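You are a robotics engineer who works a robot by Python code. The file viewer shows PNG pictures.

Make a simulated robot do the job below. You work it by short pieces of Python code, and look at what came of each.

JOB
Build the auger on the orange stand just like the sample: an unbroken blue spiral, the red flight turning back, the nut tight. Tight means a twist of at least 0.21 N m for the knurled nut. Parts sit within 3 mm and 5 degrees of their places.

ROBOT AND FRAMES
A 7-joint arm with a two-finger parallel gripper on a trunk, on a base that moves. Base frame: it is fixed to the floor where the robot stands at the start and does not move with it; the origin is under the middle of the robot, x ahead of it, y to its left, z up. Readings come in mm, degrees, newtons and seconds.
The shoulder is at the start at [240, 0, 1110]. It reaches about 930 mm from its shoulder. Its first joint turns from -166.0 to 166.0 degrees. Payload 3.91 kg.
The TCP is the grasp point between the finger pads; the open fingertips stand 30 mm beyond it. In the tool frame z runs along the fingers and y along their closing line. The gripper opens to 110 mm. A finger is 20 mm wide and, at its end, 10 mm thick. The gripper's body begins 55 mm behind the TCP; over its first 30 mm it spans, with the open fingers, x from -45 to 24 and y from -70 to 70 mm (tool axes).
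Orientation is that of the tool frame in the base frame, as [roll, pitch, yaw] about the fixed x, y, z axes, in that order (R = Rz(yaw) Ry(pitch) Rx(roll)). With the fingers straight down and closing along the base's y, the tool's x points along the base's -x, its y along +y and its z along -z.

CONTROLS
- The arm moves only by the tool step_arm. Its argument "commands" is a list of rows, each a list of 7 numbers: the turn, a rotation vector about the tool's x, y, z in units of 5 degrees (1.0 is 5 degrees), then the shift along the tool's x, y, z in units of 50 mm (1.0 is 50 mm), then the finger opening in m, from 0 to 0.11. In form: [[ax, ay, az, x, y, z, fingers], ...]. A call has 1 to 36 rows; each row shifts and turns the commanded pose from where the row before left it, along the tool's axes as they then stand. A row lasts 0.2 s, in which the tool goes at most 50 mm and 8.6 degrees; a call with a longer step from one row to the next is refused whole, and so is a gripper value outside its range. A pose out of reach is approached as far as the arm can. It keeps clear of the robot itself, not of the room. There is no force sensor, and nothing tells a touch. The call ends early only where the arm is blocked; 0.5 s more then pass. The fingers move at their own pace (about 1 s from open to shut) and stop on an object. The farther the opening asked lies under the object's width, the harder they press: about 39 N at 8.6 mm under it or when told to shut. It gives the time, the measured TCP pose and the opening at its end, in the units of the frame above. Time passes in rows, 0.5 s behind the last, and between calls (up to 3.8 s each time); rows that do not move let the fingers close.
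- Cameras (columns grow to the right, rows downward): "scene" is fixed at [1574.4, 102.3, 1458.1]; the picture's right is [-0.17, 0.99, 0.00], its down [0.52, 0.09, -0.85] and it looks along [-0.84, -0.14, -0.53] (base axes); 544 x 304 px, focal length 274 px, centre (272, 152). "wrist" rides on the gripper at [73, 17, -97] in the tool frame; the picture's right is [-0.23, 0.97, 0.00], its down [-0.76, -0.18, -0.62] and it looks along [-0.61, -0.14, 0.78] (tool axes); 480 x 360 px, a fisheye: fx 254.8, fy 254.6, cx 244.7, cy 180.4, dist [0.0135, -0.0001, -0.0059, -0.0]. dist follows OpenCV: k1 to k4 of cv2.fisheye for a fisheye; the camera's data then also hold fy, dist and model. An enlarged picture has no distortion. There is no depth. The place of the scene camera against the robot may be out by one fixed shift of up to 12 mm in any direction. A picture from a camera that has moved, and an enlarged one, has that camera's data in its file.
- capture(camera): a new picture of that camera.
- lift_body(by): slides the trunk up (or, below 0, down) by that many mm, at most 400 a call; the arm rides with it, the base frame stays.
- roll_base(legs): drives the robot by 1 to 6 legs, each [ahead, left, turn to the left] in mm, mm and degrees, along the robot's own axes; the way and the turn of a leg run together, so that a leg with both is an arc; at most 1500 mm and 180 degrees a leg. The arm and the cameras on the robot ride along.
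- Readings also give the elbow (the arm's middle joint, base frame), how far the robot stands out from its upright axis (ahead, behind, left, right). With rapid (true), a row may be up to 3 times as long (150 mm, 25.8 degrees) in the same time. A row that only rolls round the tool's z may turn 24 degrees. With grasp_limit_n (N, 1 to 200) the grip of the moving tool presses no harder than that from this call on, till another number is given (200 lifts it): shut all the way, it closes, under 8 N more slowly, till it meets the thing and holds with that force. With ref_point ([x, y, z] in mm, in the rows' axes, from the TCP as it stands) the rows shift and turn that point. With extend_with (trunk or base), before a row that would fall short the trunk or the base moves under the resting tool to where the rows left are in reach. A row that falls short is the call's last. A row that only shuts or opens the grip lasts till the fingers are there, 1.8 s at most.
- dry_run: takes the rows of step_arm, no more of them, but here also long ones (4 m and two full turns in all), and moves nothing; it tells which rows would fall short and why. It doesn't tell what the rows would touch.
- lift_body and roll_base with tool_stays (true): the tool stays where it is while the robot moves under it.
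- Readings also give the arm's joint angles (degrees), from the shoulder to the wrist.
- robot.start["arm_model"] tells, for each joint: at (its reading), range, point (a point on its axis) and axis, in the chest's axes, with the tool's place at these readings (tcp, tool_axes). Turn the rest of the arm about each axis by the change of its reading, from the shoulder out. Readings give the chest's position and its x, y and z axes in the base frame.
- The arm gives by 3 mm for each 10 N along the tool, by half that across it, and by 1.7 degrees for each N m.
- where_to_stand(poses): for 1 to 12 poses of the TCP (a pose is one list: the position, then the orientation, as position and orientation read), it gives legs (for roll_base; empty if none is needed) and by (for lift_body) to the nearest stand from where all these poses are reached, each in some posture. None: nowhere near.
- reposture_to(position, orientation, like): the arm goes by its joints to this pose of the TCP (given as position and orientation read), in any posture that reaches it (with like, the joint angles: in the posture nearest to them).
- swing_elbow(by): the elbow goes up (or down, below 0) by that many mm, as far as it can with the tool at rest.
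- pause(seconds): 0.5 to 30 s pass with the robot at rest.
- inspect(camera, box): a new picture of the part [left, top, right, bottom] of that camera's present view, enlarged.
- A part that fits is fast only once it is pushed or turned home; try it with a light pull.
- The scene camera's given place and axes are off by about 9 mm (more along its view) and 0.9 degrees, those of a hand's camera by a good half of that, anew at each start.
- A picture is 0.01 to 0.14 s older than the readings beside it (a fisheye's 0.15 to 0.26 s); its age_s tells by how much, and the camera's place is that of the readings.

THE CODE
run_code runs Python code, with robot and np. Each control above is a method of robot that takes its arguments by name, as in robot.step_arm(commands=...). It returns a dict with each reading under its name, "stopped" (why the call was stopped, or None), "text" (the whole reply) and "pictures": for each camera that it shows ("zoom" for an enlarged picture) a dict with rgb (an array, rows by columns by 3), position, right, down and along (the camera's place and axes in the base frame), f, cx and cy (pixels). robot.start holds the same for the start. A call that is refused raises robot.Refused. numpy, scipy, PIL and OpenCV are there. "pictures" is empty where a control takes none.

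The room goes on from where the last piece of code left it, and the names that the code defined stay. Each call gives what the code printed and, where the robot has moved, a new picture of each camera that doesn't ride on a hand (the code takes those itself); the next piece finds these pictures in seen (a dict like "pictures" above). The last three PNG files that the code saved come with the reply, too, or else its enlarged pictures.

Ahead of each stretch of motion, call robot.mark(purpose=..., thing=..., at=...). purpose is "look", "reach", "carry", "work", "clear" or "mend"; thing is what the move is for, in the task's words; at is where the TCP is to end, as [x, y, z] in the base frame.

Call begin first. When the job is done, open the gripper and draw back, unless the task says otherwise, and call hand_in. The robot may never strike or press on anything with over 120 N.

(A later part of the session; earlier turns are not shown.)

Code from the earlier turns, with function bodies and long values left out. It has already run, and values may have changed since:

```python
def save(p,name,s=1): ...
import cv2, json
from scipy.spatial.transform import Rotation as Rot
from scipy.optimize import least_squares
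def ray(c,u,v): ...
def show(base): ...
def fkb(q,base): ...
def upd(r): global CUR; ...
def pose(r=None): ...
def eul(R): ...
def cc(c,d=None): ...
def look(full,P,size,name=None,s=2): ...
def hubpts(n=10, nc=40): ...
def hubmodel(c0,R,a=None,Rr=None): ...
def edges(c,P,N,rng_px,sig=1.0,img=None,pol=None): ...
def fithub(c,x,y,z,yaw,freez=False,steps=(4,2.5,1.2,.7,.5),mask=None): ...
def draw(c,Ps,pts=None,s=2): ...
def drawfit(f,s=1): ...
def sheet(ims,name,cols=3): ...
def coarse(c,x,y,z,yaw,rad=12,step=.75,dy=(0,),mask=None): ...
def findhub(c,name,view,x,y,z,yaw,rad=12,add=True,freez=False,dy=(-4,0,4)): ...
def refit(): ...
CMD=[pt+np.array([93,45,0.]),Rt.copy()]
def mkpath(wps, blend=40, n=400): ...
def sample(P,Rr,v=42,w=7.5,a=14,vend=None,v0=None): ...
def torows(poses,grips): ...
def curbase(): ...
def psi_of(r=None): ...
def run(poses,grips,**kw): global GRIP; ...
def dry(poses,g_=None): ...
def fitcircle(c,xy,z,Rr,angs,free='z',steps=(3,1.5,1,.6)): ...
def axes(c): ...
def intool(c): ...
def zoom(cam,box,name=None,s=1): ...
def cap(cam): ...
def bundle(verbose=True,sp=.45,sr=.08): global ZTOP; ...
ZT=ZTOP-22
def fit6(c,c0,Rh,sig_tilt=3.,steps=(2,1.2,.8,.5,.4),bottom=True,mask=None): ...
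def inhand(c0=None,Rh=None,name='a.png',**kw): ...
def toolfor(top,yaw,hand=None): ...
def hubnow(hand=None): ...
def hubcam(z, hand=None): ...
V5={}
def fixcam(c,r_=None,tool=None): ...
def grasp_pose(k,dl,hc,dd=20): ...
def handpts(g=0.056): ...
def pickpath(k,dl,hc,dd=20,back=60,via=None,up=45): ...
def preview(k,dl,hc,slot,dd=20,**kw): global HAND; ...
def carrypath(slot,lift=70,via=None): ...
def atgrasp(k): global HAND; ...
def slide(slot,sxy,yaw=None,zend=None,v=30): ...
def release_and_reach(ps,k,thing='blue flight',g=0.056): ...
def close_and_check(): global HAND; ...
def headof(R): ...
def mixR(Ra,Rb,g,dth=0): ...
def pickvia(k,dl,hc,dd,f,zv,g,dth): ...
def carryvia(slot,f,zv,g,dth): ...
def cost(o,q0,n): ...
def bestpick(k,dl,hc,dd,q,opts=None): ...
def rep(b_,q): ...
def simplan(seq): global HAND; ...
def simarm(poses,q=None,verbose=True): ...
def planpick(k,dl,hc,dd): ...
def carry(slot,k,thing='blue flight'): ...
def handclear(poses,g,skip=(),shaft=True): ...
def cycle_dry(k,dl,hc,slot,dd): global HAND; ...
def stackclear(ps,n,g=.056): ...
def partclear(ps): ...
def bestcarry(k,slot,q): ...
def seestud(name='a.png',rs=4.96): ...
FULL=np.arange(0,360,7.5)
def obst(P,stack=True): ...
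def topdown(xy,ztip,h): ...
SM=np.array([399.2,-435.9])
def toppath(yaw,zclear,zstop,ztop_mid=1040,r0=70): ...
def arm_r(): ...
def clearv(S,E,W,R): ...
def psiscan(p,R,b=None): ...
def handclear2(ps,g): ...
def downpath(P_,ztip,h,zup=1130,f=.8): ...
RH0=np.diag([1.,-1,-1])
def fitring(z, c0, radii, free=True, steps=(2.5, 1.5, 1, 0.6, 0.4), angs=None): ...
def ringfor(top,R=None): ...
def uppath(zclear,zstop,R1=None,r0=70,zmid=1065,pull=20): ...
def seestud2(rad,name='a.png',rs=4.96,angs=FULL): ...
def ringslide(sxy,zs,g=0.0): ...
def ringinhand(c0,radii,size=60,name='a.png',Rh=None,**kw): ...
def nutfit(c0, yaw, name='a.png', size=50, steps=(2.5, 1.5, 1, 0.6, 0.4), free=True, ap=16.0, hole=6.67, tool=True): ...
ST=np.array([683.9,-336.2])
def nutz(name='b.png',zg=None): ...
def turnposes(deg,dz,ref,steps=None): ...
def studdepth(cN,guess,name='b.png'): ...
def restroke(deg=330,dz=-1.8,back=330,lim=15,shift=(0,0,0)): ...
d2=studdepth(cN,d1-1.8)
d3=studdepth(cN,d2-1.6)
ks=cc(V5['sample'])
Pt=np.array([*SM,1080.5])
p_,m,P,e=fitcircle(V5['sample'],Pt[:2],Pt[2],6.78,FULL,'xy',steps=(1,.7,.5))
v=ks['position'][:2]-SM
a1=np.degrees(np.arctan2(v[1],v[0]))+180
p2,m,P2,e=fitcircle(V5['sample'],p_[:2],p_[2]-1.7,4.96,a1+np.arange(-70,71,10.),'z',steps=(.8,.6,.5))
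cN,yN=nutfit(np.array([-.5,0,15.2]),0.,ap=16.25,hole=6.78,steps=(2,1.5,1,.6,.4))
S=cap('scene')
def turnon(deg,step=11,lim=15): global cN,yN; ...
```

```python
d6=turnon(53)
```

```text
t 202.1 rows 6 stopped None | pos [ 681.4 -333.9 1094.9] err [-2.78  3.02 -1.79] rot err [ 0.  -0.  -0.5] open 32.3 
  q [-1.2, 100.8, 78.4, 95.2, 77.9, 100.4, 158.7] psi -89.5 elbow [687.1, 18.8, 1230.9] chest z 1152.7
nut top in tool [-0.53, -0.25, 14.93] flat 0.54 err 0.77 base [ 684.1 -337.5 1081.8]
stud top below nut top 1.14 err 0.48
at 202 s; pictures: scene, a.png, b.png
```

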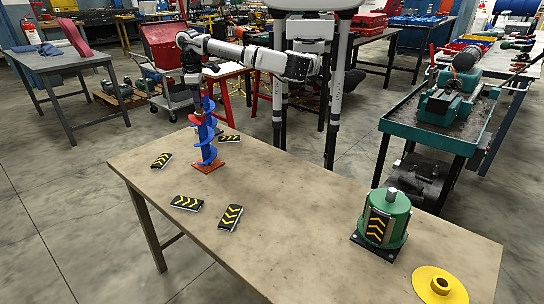

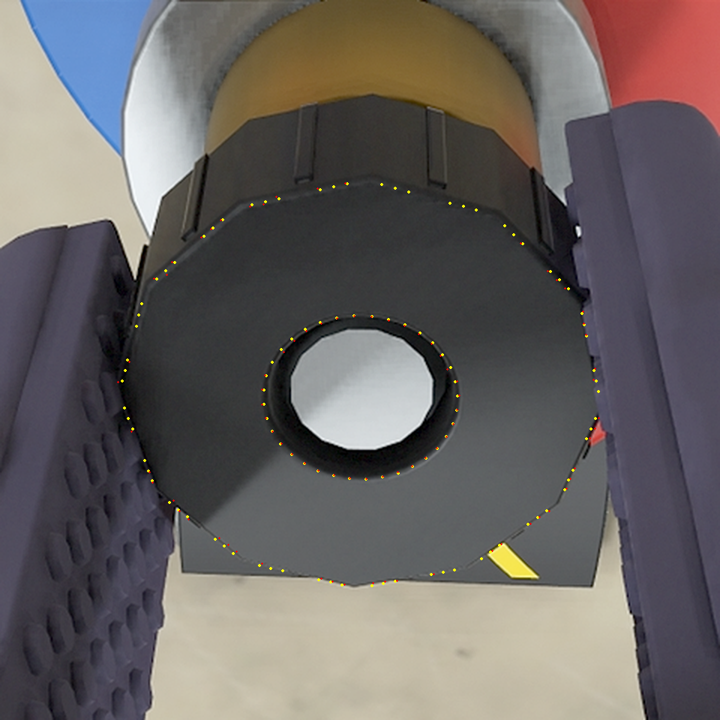

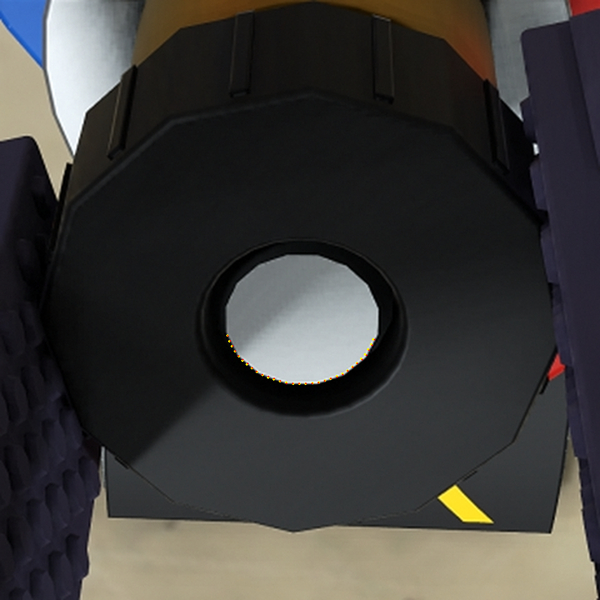

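```python
sv=tuple(CMD);b_=turnposes(-210,0,np.zeros(3))
robot.mark(purpose='work',thing='knurled nut',at=b_[-1][0].tolist())
r=run([sv]+b_+[b_[-1]],[.046]*(1+len(b_))+[0.],grasp_limit_n=15)
cN,yN=nutfit(cN,0.,ap=16.25,hole=6.78,steps=(2,1.5,1,.6,.4))
d7=turnon(45);S=cap('scene');_=look(S,[*ST,1060],100,'c.png')
```

```text
t 206.7 rows 13 stopped None | pos [ 683.9 -335.4 1093.5] err [-0.28  1.52 -3.19] rot err [ 0.21  0.07 -0.4 ] open 32.5 
  q [-2.4, 109.1, 86.2, 95.3, 70.5, 92.1, -49.1] psi -78.0 elbow [675.0, 26.0, 1272.9] chest z 1155.8
nut top in tool [-1.8, -0.19, 14.56] flat -1.13 err 0.77 base [ 683.  -335.5 1082.1]
t 208.2 rows 6 stopped None | pos [ 681.9 -334.2 1095.3] err [-2.28  2.72 -1.17] rot err [ 0.2 -0.1 -0.5] open 32.3 
  q [-2.0, 105.5, 83.0, 95.4, 73.9, 95.5, -5.1] psi -83.0 elbow [680.3, 20.8, 1252.9] chest z 1155.8
nut top in tool [-1.49, -0.08, 14.2] flat -0.71 err 0.42 base [ 684.2 -335.4 1082.3]
stud top below nut top 0.74 err 0.38
at 208 s; pictures: scene, a.png, b.png, c.png
```

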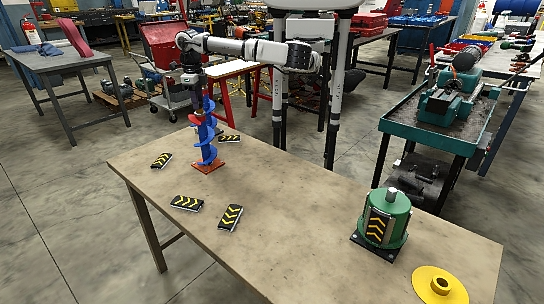

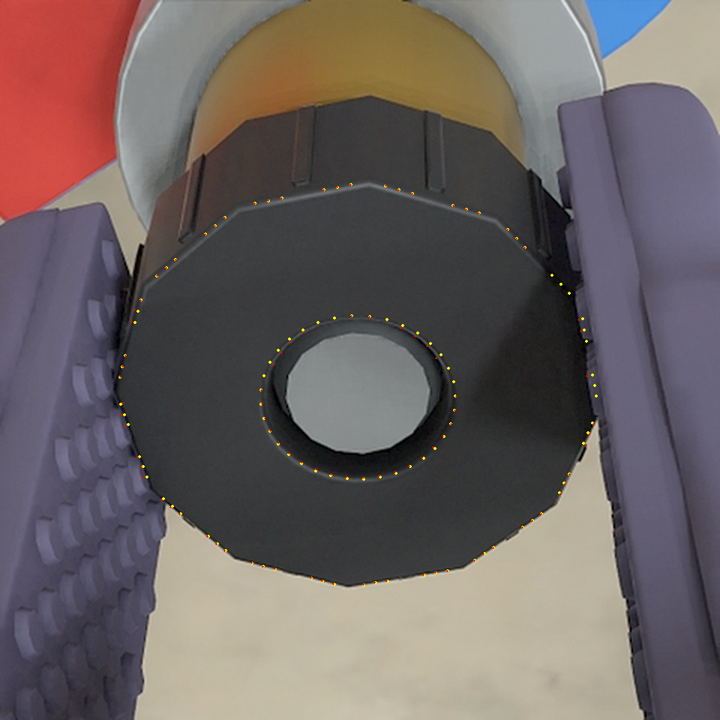

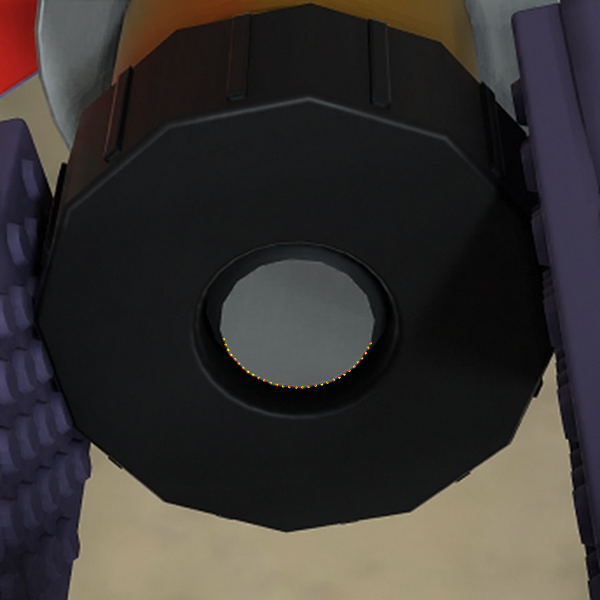

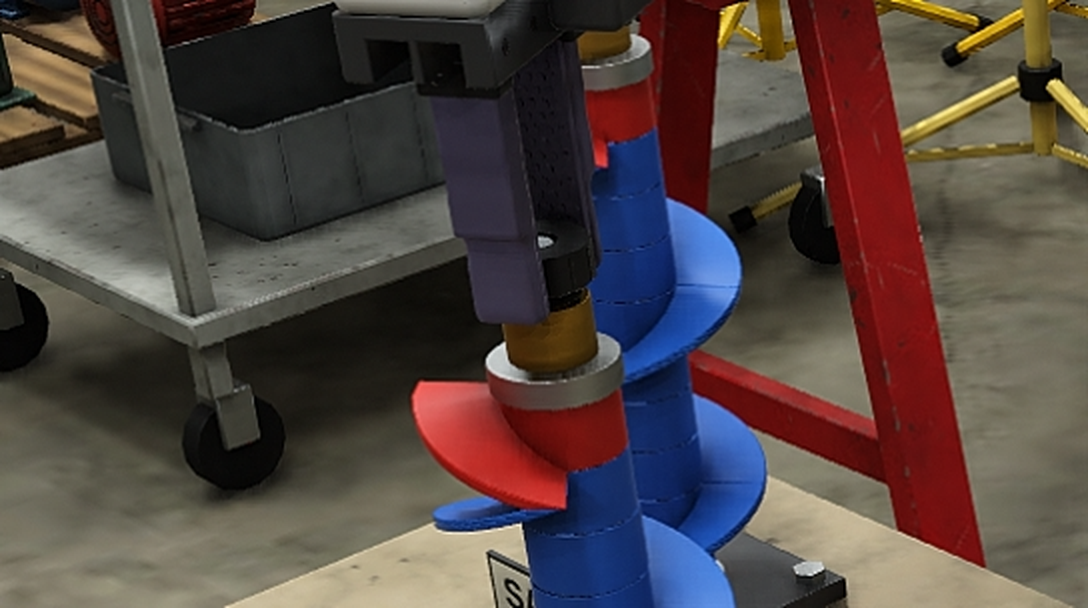

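```python
d8=turnon(70);S=cap('scene');_=look(S,[*ST,1060],100,'c.png')
```

```text
t 209.9 rows 8 stopped None | pos [ 682.5 -336.1 1095.3] err [-1.68  0.82 -0.83] rot err [-0.02 -0.22 -0.5 ] open 32.3 
  q [-1.5, 101.0, 79.0, 95.8, 77.9, 99.7, 63.5] psi -89.0 elbow [687.7, 19.7, 1230.2] chest z 1155.8
nut top in tool [-1.52, -0.16, 14.28] flat -1.37 err 0.58 base [ 685.7 -336.5 1081.8]
stud top below nut top 0.37 err 0.25
at 210 s; pictures: scene, a.png, b.png, c.png
```

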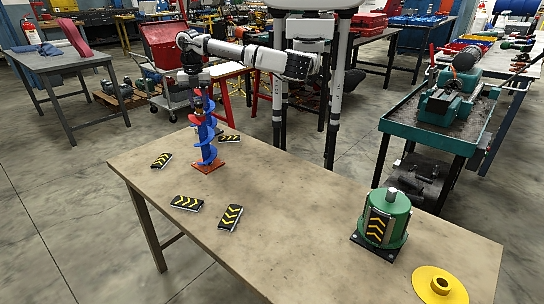

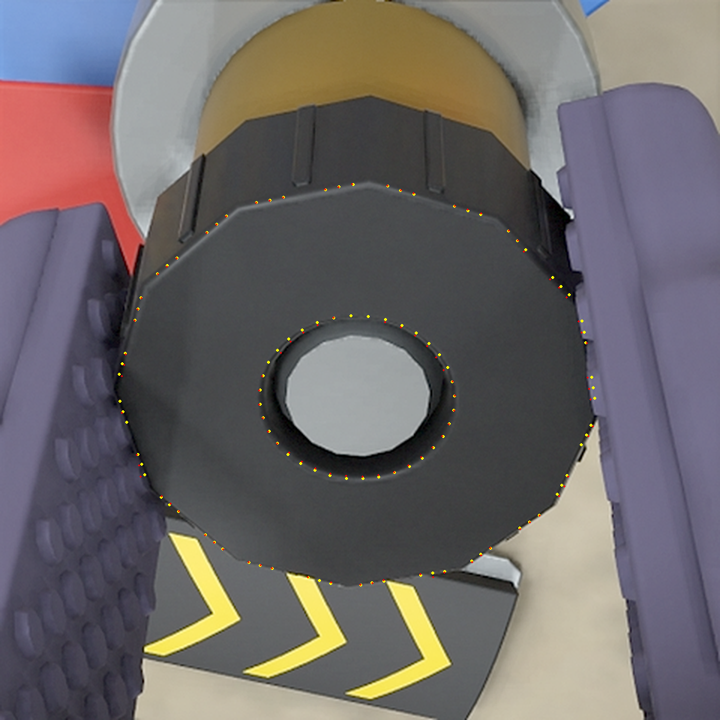

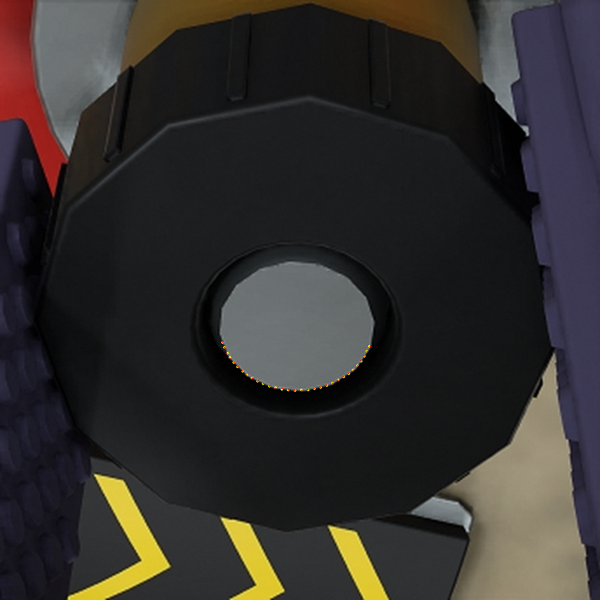

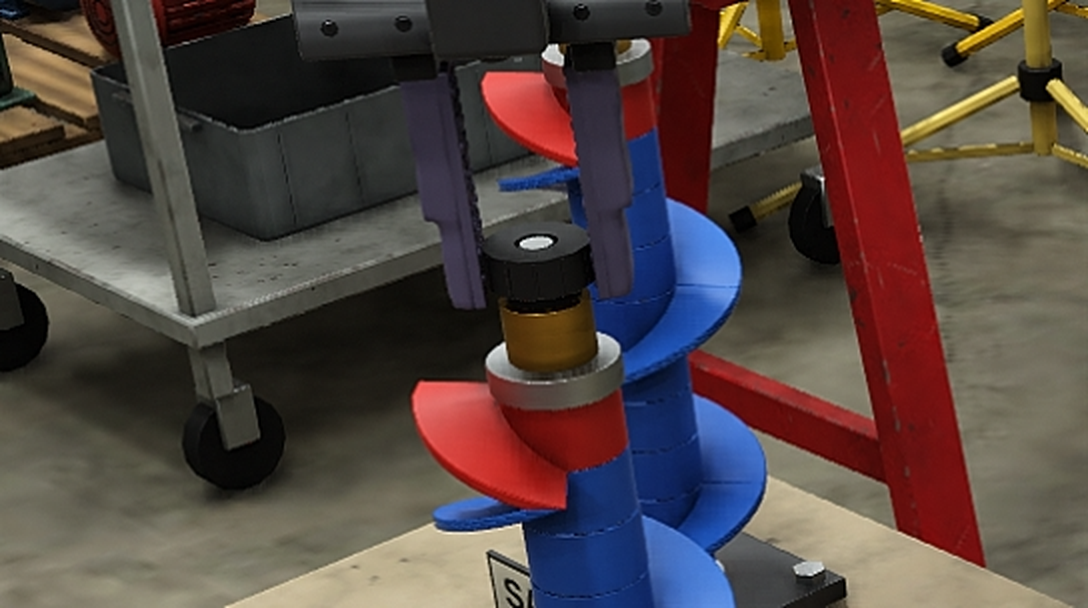

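```python
def studdepth(cN,guess,name='b.png'):
    W=cap('wrist');zz=hubcam(look(intool(W),cN+[0,0,3],24),(np.zeros(3),RH0));c=RH0@cN;v=cc(zz)['position'];a1=np.degrees(np.arctan2(v[1],v[0]))+180
    p_,m,P,e=fitcircle(zz,c[:2],c[2]-0.2,4.96,a1+np.arange(-75,76,5.),'z',steps=(.9,.8,.5,.3));draw(zz,P,m).resize((600,600)).save(name)
    print('stud top below nut top',round(c[2]-p_[2],2),'err',round(e,2));return c[2]-p_[2]
d9=turnon(75);S=cap('scene');_=look(S,[*ST,1060],100,'c.png')
```

```text
t 211.8 rows 8 stopped None | pos [ 682.9 -335.9 1093.6] err [-1.28  1.02 -2.17] rot err [-0.08 -0.06 -0.2 ] open 32.9 
  q [-1.4, 101.3, 79.2, 95.4, 77.6, 99.4, 138.5] psi -88.5 elbow [684.1, 20.2, 1232.2] chest z 1154.0
nut top in tool [0.54, -0.09, 14.07] flat -11.33 err 0.6 base [ 683.8 -336.5 1081.7]
stud top below nut top 0.23 err 0.22
at 212 s; pictures: scene, a.png, b.png, c.png
```

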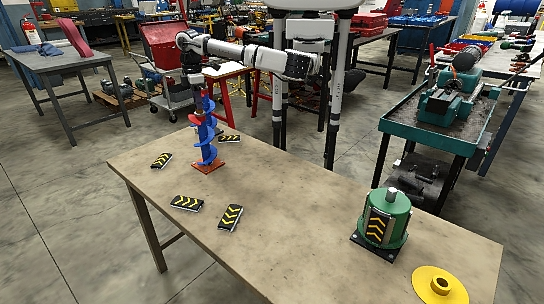

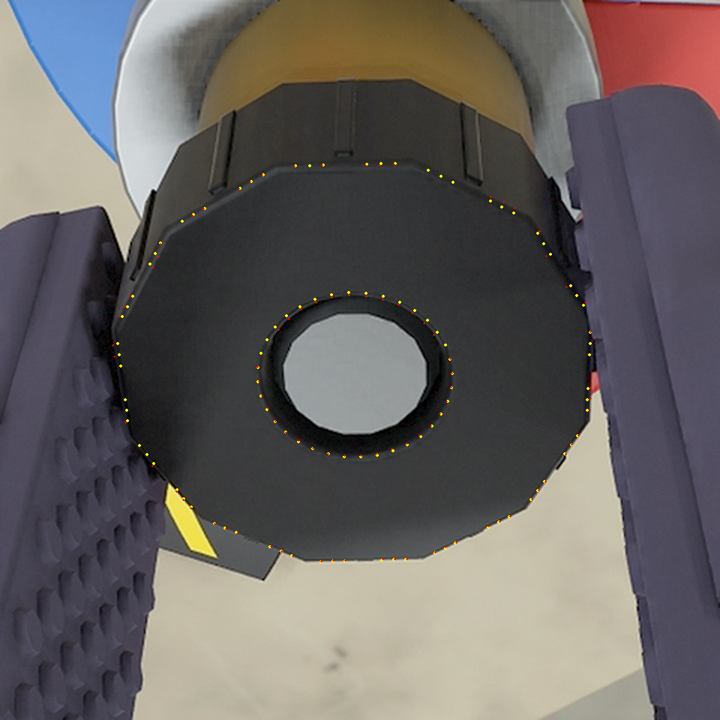

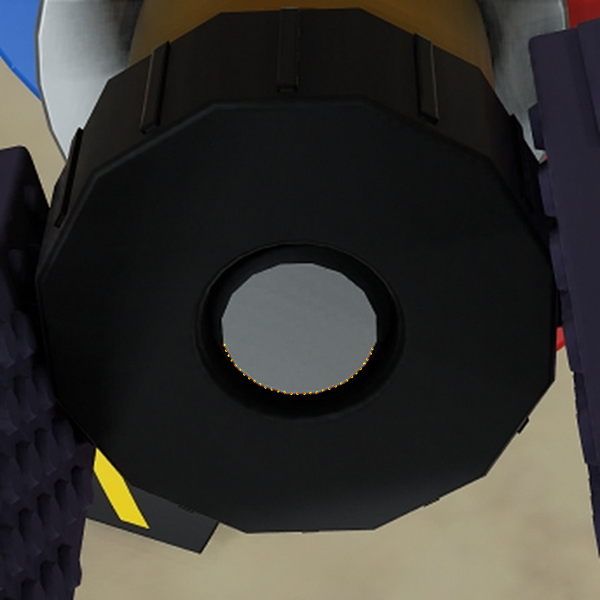

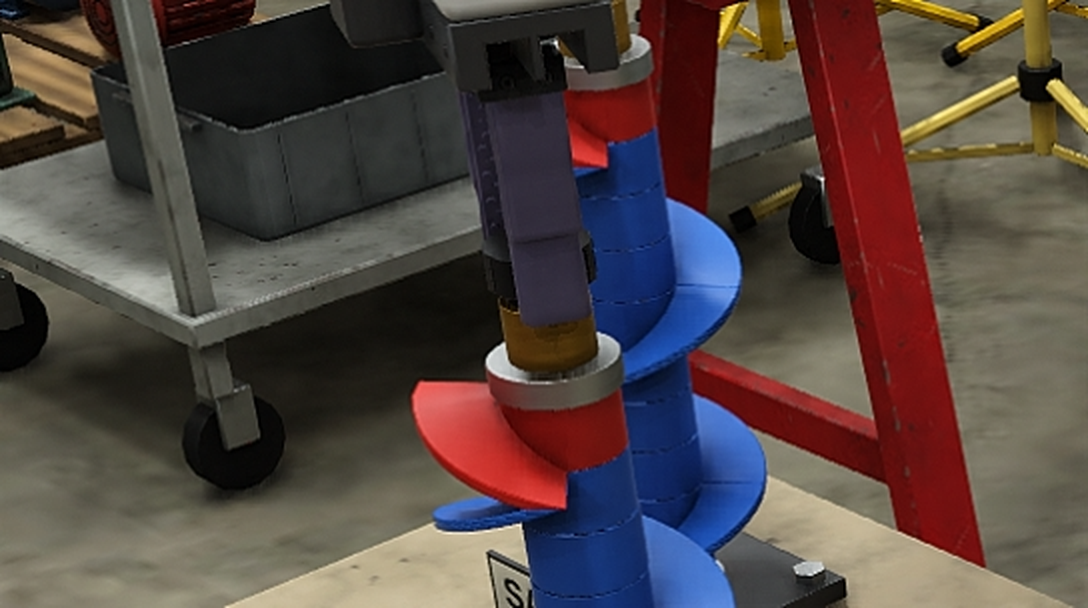

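```python
yN=yN+30
def turnon2(deg,lim,step=4.5):
    global cN,yN
    n=int(np.ceil(deg/step));ps=[tuple(CMD)]+turnposes(deg,0,np.zeros(3),steps=np.full(n,deg/n));ps+=[ps[-1]]*2
    t=dry(ps,0.);assert t.startswith('every'),t
    robot.mark(purpose='work',thing='knurled nut',at=ps[-1][0].tolist())
    r=run(ps,0.0,grasp_limit_n=lim)
    cN,yN=nutfit(cN,yN+deg*.8,ap=16.25,hole=6.78,steps=(2,1.5,1,.6,.4));return studdepth(cN,1.)
d10=turnon2(18,28)
WA=cap('wrist');save(WA,'c.png',2)
```

```text
t 213.2 rows 7 stopped None | pos [ 682.5 -335.8 1093.6] err [-1.68  1.12 -2.17] rot err [-0.06 -0.13  0.4 ] open 32.2 
  q [-1.2, 100.3, 78.3, 95.4, 78.4, 100.5, 155.7] psi -90.0 elbow [686.0, 19.6, 1225.8] chest z 1154.0
nut top in tool [0.47, -0.16, 13.92] flat 33.2 err 0.74 base [ 683.9 -336.5 1081.8]
stud top below nut top 0.31 err 0.76
at 213 s; pictures: scene, a.png, b.png, c.png
```

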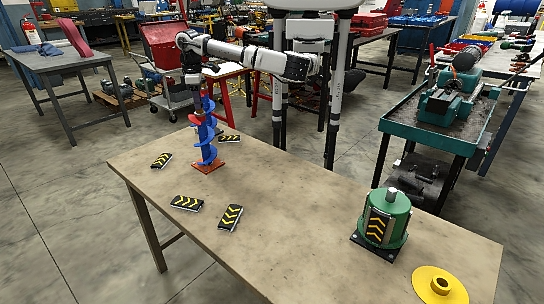

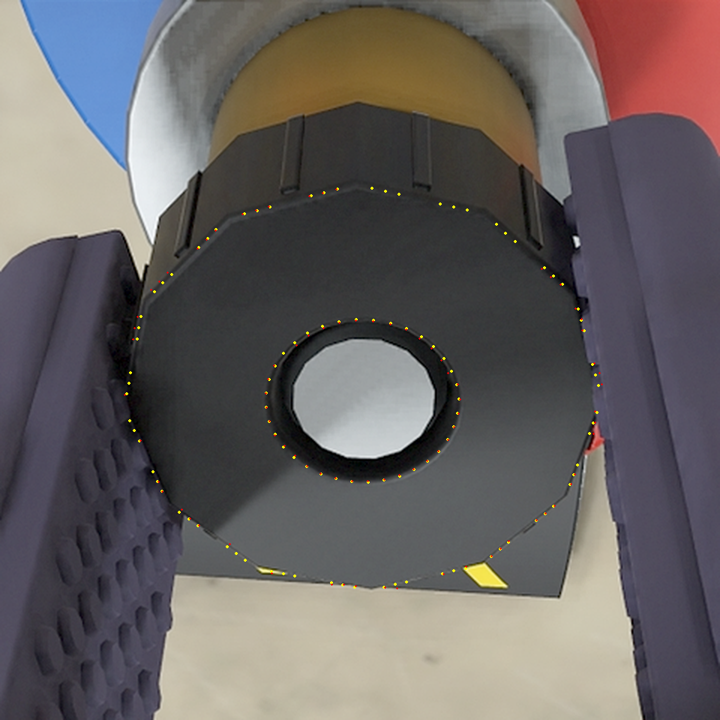

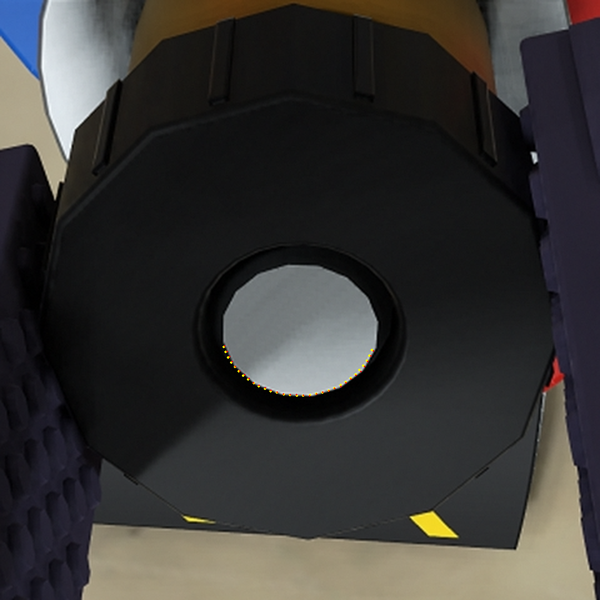

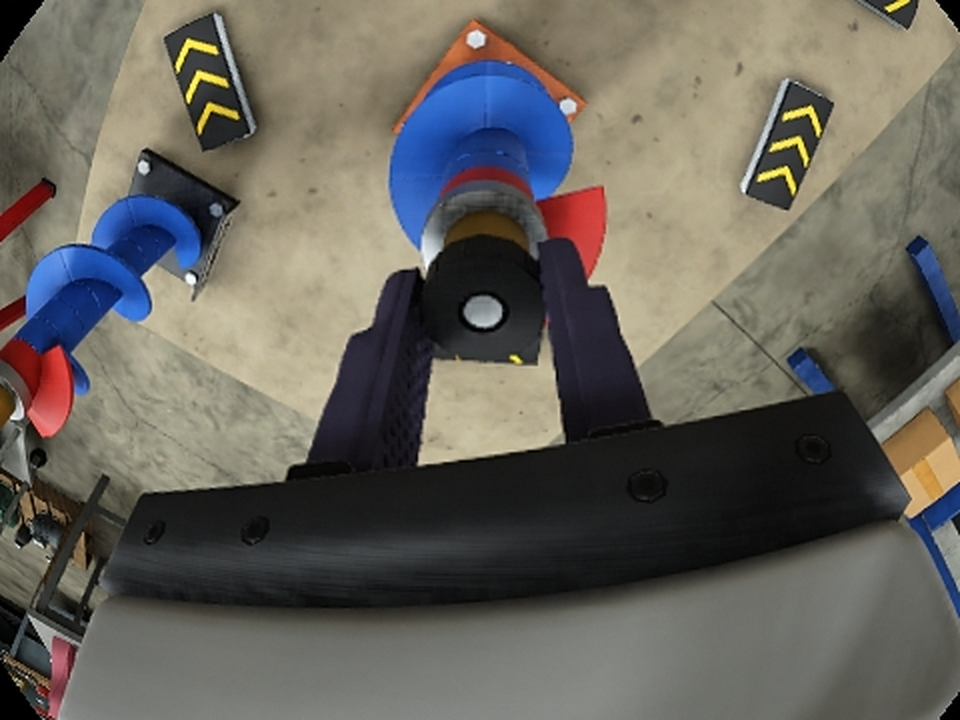

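```python
BX=[[60,0,140,80],[360,30,440,110],[350,130,430,190],[400,170,478,250],[5,235,65,300],[60,160,150,230],[0,60,60,130]]
A_=[zoom('wrist',b_) for b_ in BX]
robot.mark(purpose='clear',thing='knurled nut',at=CMD[0].tolist())
r=run([tuple(CMD)]*2,0.056)
B_=[zoom('wrist',b_) for b_ in BX]
DA=[];DB=[];PP=[]
for za,zb in zip(A_,B_):
    ga=cv2.cvtColor(za['rgb'].astype(np.uint8),cv2.COLOR_RGB2GRAY);gb=cv2.cvtColor(zb['rgb'].astype(np.uint8),cv2.COLOR_RGB2GRAY)
    gb=np.clip(gb*(ga.mean()/gb.mean()),0,255).astype(np.uint8)
    pa=cv2.goodFeaturesToTrack(ga,60,.02,12);pb,st,_=cv2.calcOpticalFlowPyrLK(ga,gb,pa,None,winSize=(31,31),maxLevel=4)
    for a_,b_,s_ in zip(pa[:,0],pb[:,0],st[:,0]):
        if s_ and np.linalg.norm(a_-b_)>.5:
            o,da=ray(cc(za),*a_);_,db=ray(cc(zb),*b_)
            Pt=o+da*(ZT-o[2])/da[2] if da[2]<0 else o+da*3000
            u_=Pt[0]*.879-Pt[1]*.477;v_=Pt[0]*.477+Pt[1]*.879
            if not(492<u_<1010 and -322<v_<1040): Pt=o+da*min(3000,(0-o[2])/min(da[2],-1e-3))
            PP.append(Pt);DB.append(db)
PP=np.array(PP);DB=np.array(DB)
def res(x):
    R=Rot.from_rotvec(np.radians(x[:3])).as_matrix();d=PP-(o+x[3:]);d/=np.linalg.norm(d,axis=1)[:,None];return np.degrees(d-DB@R.T).ravel()
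s=least_squares(res,np.zeros(6),loss='cauchy',f_scale=.03)
print(len(PP),'hand turned by',s.x[:3].round(2).tolist(),'camera shift',s.x[3:],'median residual',np.median(np.abs(s.fun)).round(3),'twist',round(abs(s.x[2])/1.7,2),'N m')
c2,y2=nutfit(cN,yN+.8,ap=16.25,hole=6.78,steps=(2,1.5,1,.6,.4))
```

```text
t 214.2 rows 2 stopped None | pos [ 683.  -335.6 1093.5] err [-1.18  1.32 -2.27] rot err [-0.1  -0.03 -0.2 ] open 56.5 
  q [-1.2, 100.3, 78.3, 95.3, 78.5, 100.5, 156.3] psi -90.0 elbow [686.0, 19.6, 1225.8] chest z 1154.0
246 hand turned by [-0.03, -0.01, -0.97] camera shift [ 1.9  0.6 -0. ] median residual 0.006 twist 0.57 N m
nut top in tool [0.58, -0.79, 13.46] flat 32.91 err 0.9 base [ 683.2 -336.6 1082.3]
at 214 s; pictures: scene, a.png
```

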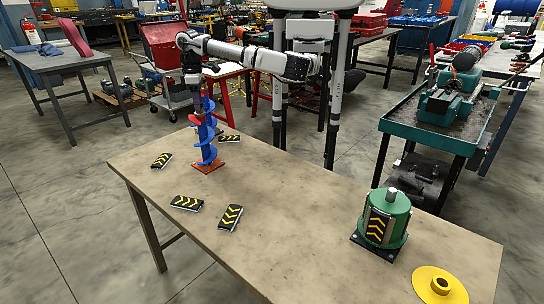

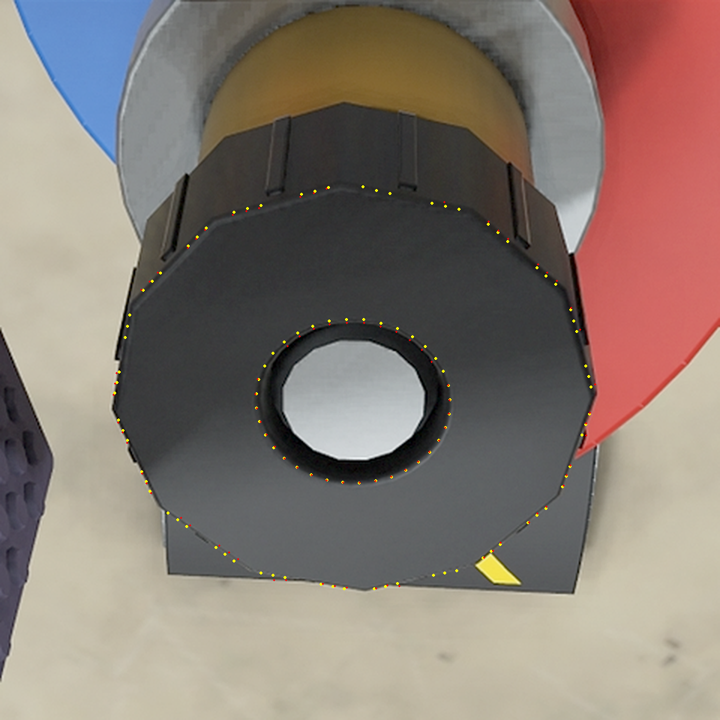

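```python
pe=np.array([700,-150,1160.]);Re=CMD[1].copy()
ps=sample(*mkpath([(CMD[0]+[0,0,52],CMD[1]),(pe,Re)],blend=15));ps+=[ps[-1]]
print(handclear2(ps,.056));o=simarm(ps);t=dry(ps);print(t);assert t.startswith('every')
robot.mark(purpose='clear',thing='knurled nut',at=pe.tolist())
r=run(ps,0.056)
S=cap('scene');a_=look(S,[*ST,1010],150,'a.png');b_=look(S,[*ST,900],200,'b.png');W=cap('wrist');save(W,'c.png',2)
```

```text
{'sample': 222, 'stack': [19, 28, 39, 59, 93, 127, 146, 155, 155]}
sim end q [-28.3 100.3  64.3 111.2  70.  109.5 163.7] psi [-90, -90, -91, -92, -93, -94, -95, -96, -96] min margin 5.5 min clear 115.3
every row is in reach
t 216.2 rows 9 stopped None | pos [ 700.3 -147.9 1157.6] err [ 0.3  2.1 -2.4] rot err [-0.19 -0.06 -0.2 ] open 56.5 
  q [-30.3, 103.7, 66.9, 111.5, 68.0, 105.5, 165.6] psi -91.0 elbow [649.8, 192.1, 1254.4] chest z 1154.2
at 216 s; pictures: scene, a.png, b.png, c.png
```

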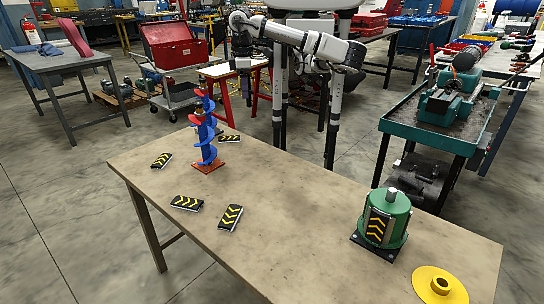

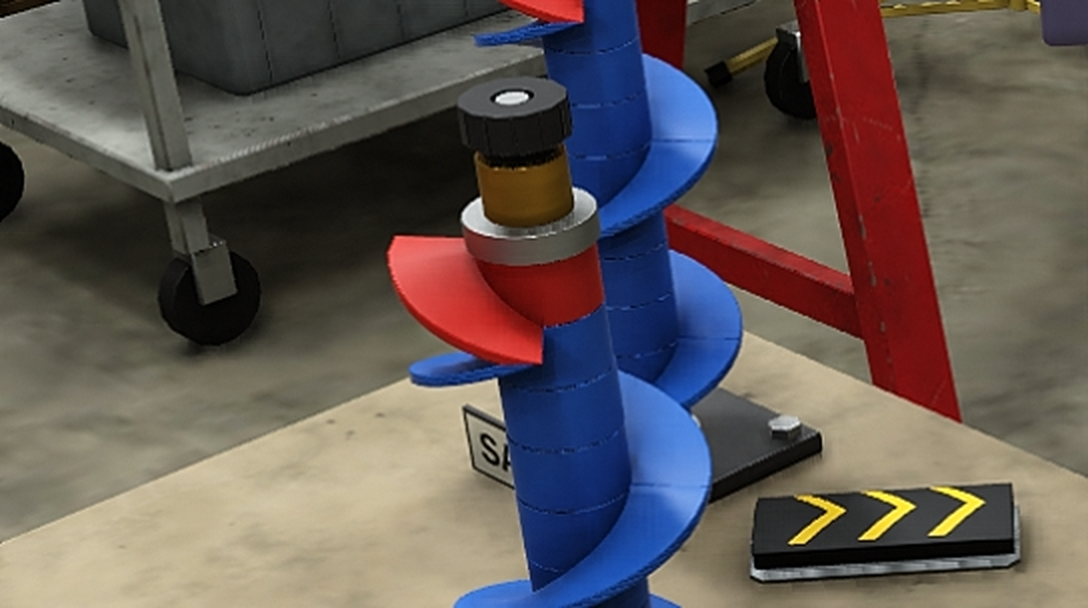

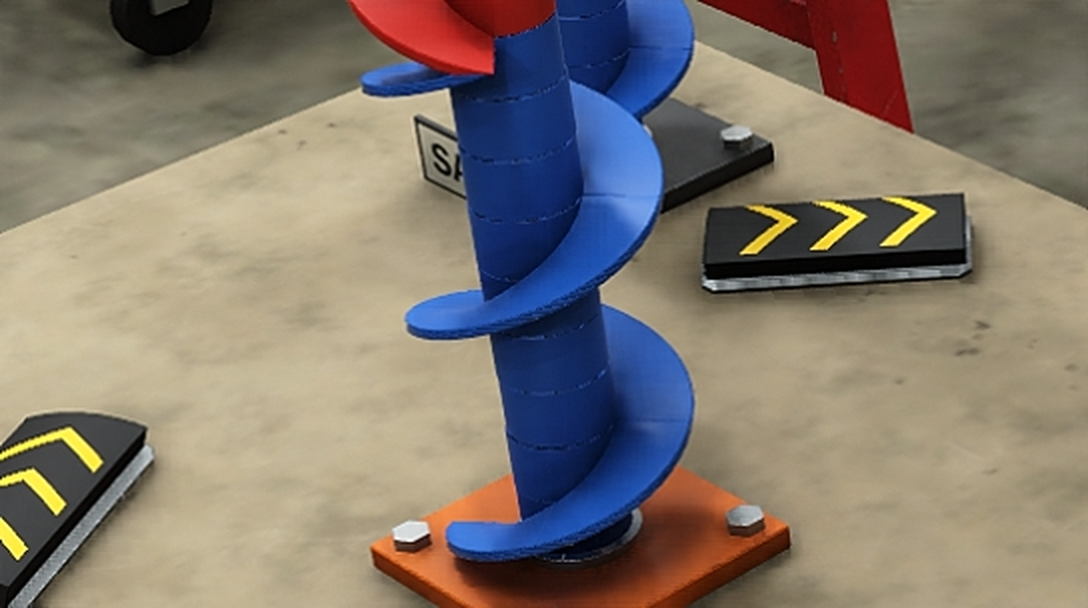

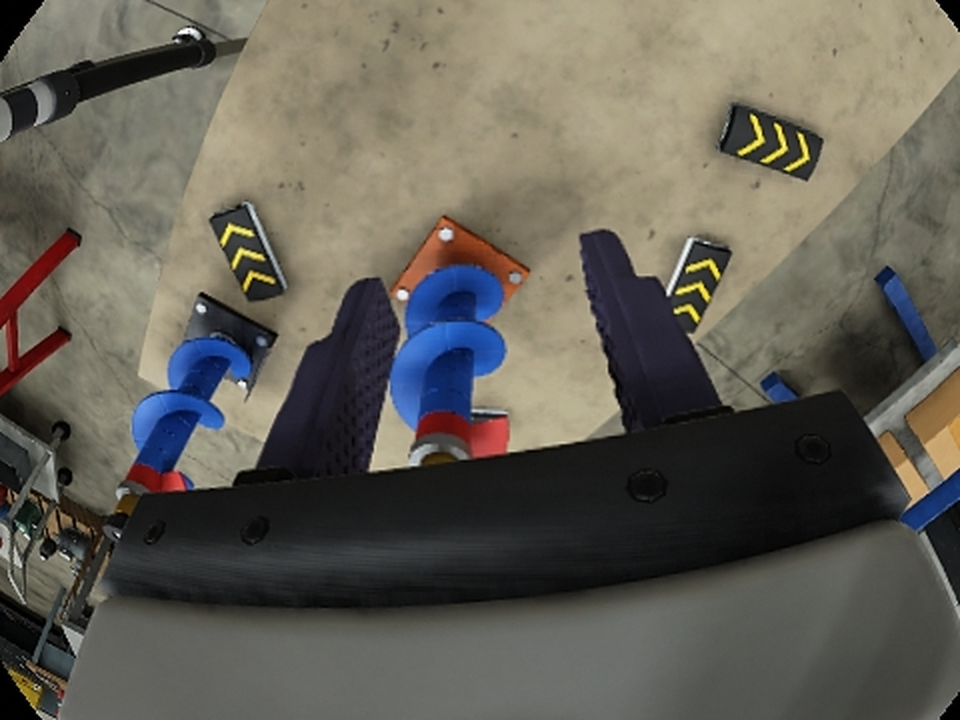

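Request:
hand_in()

```text
Handed in.
```

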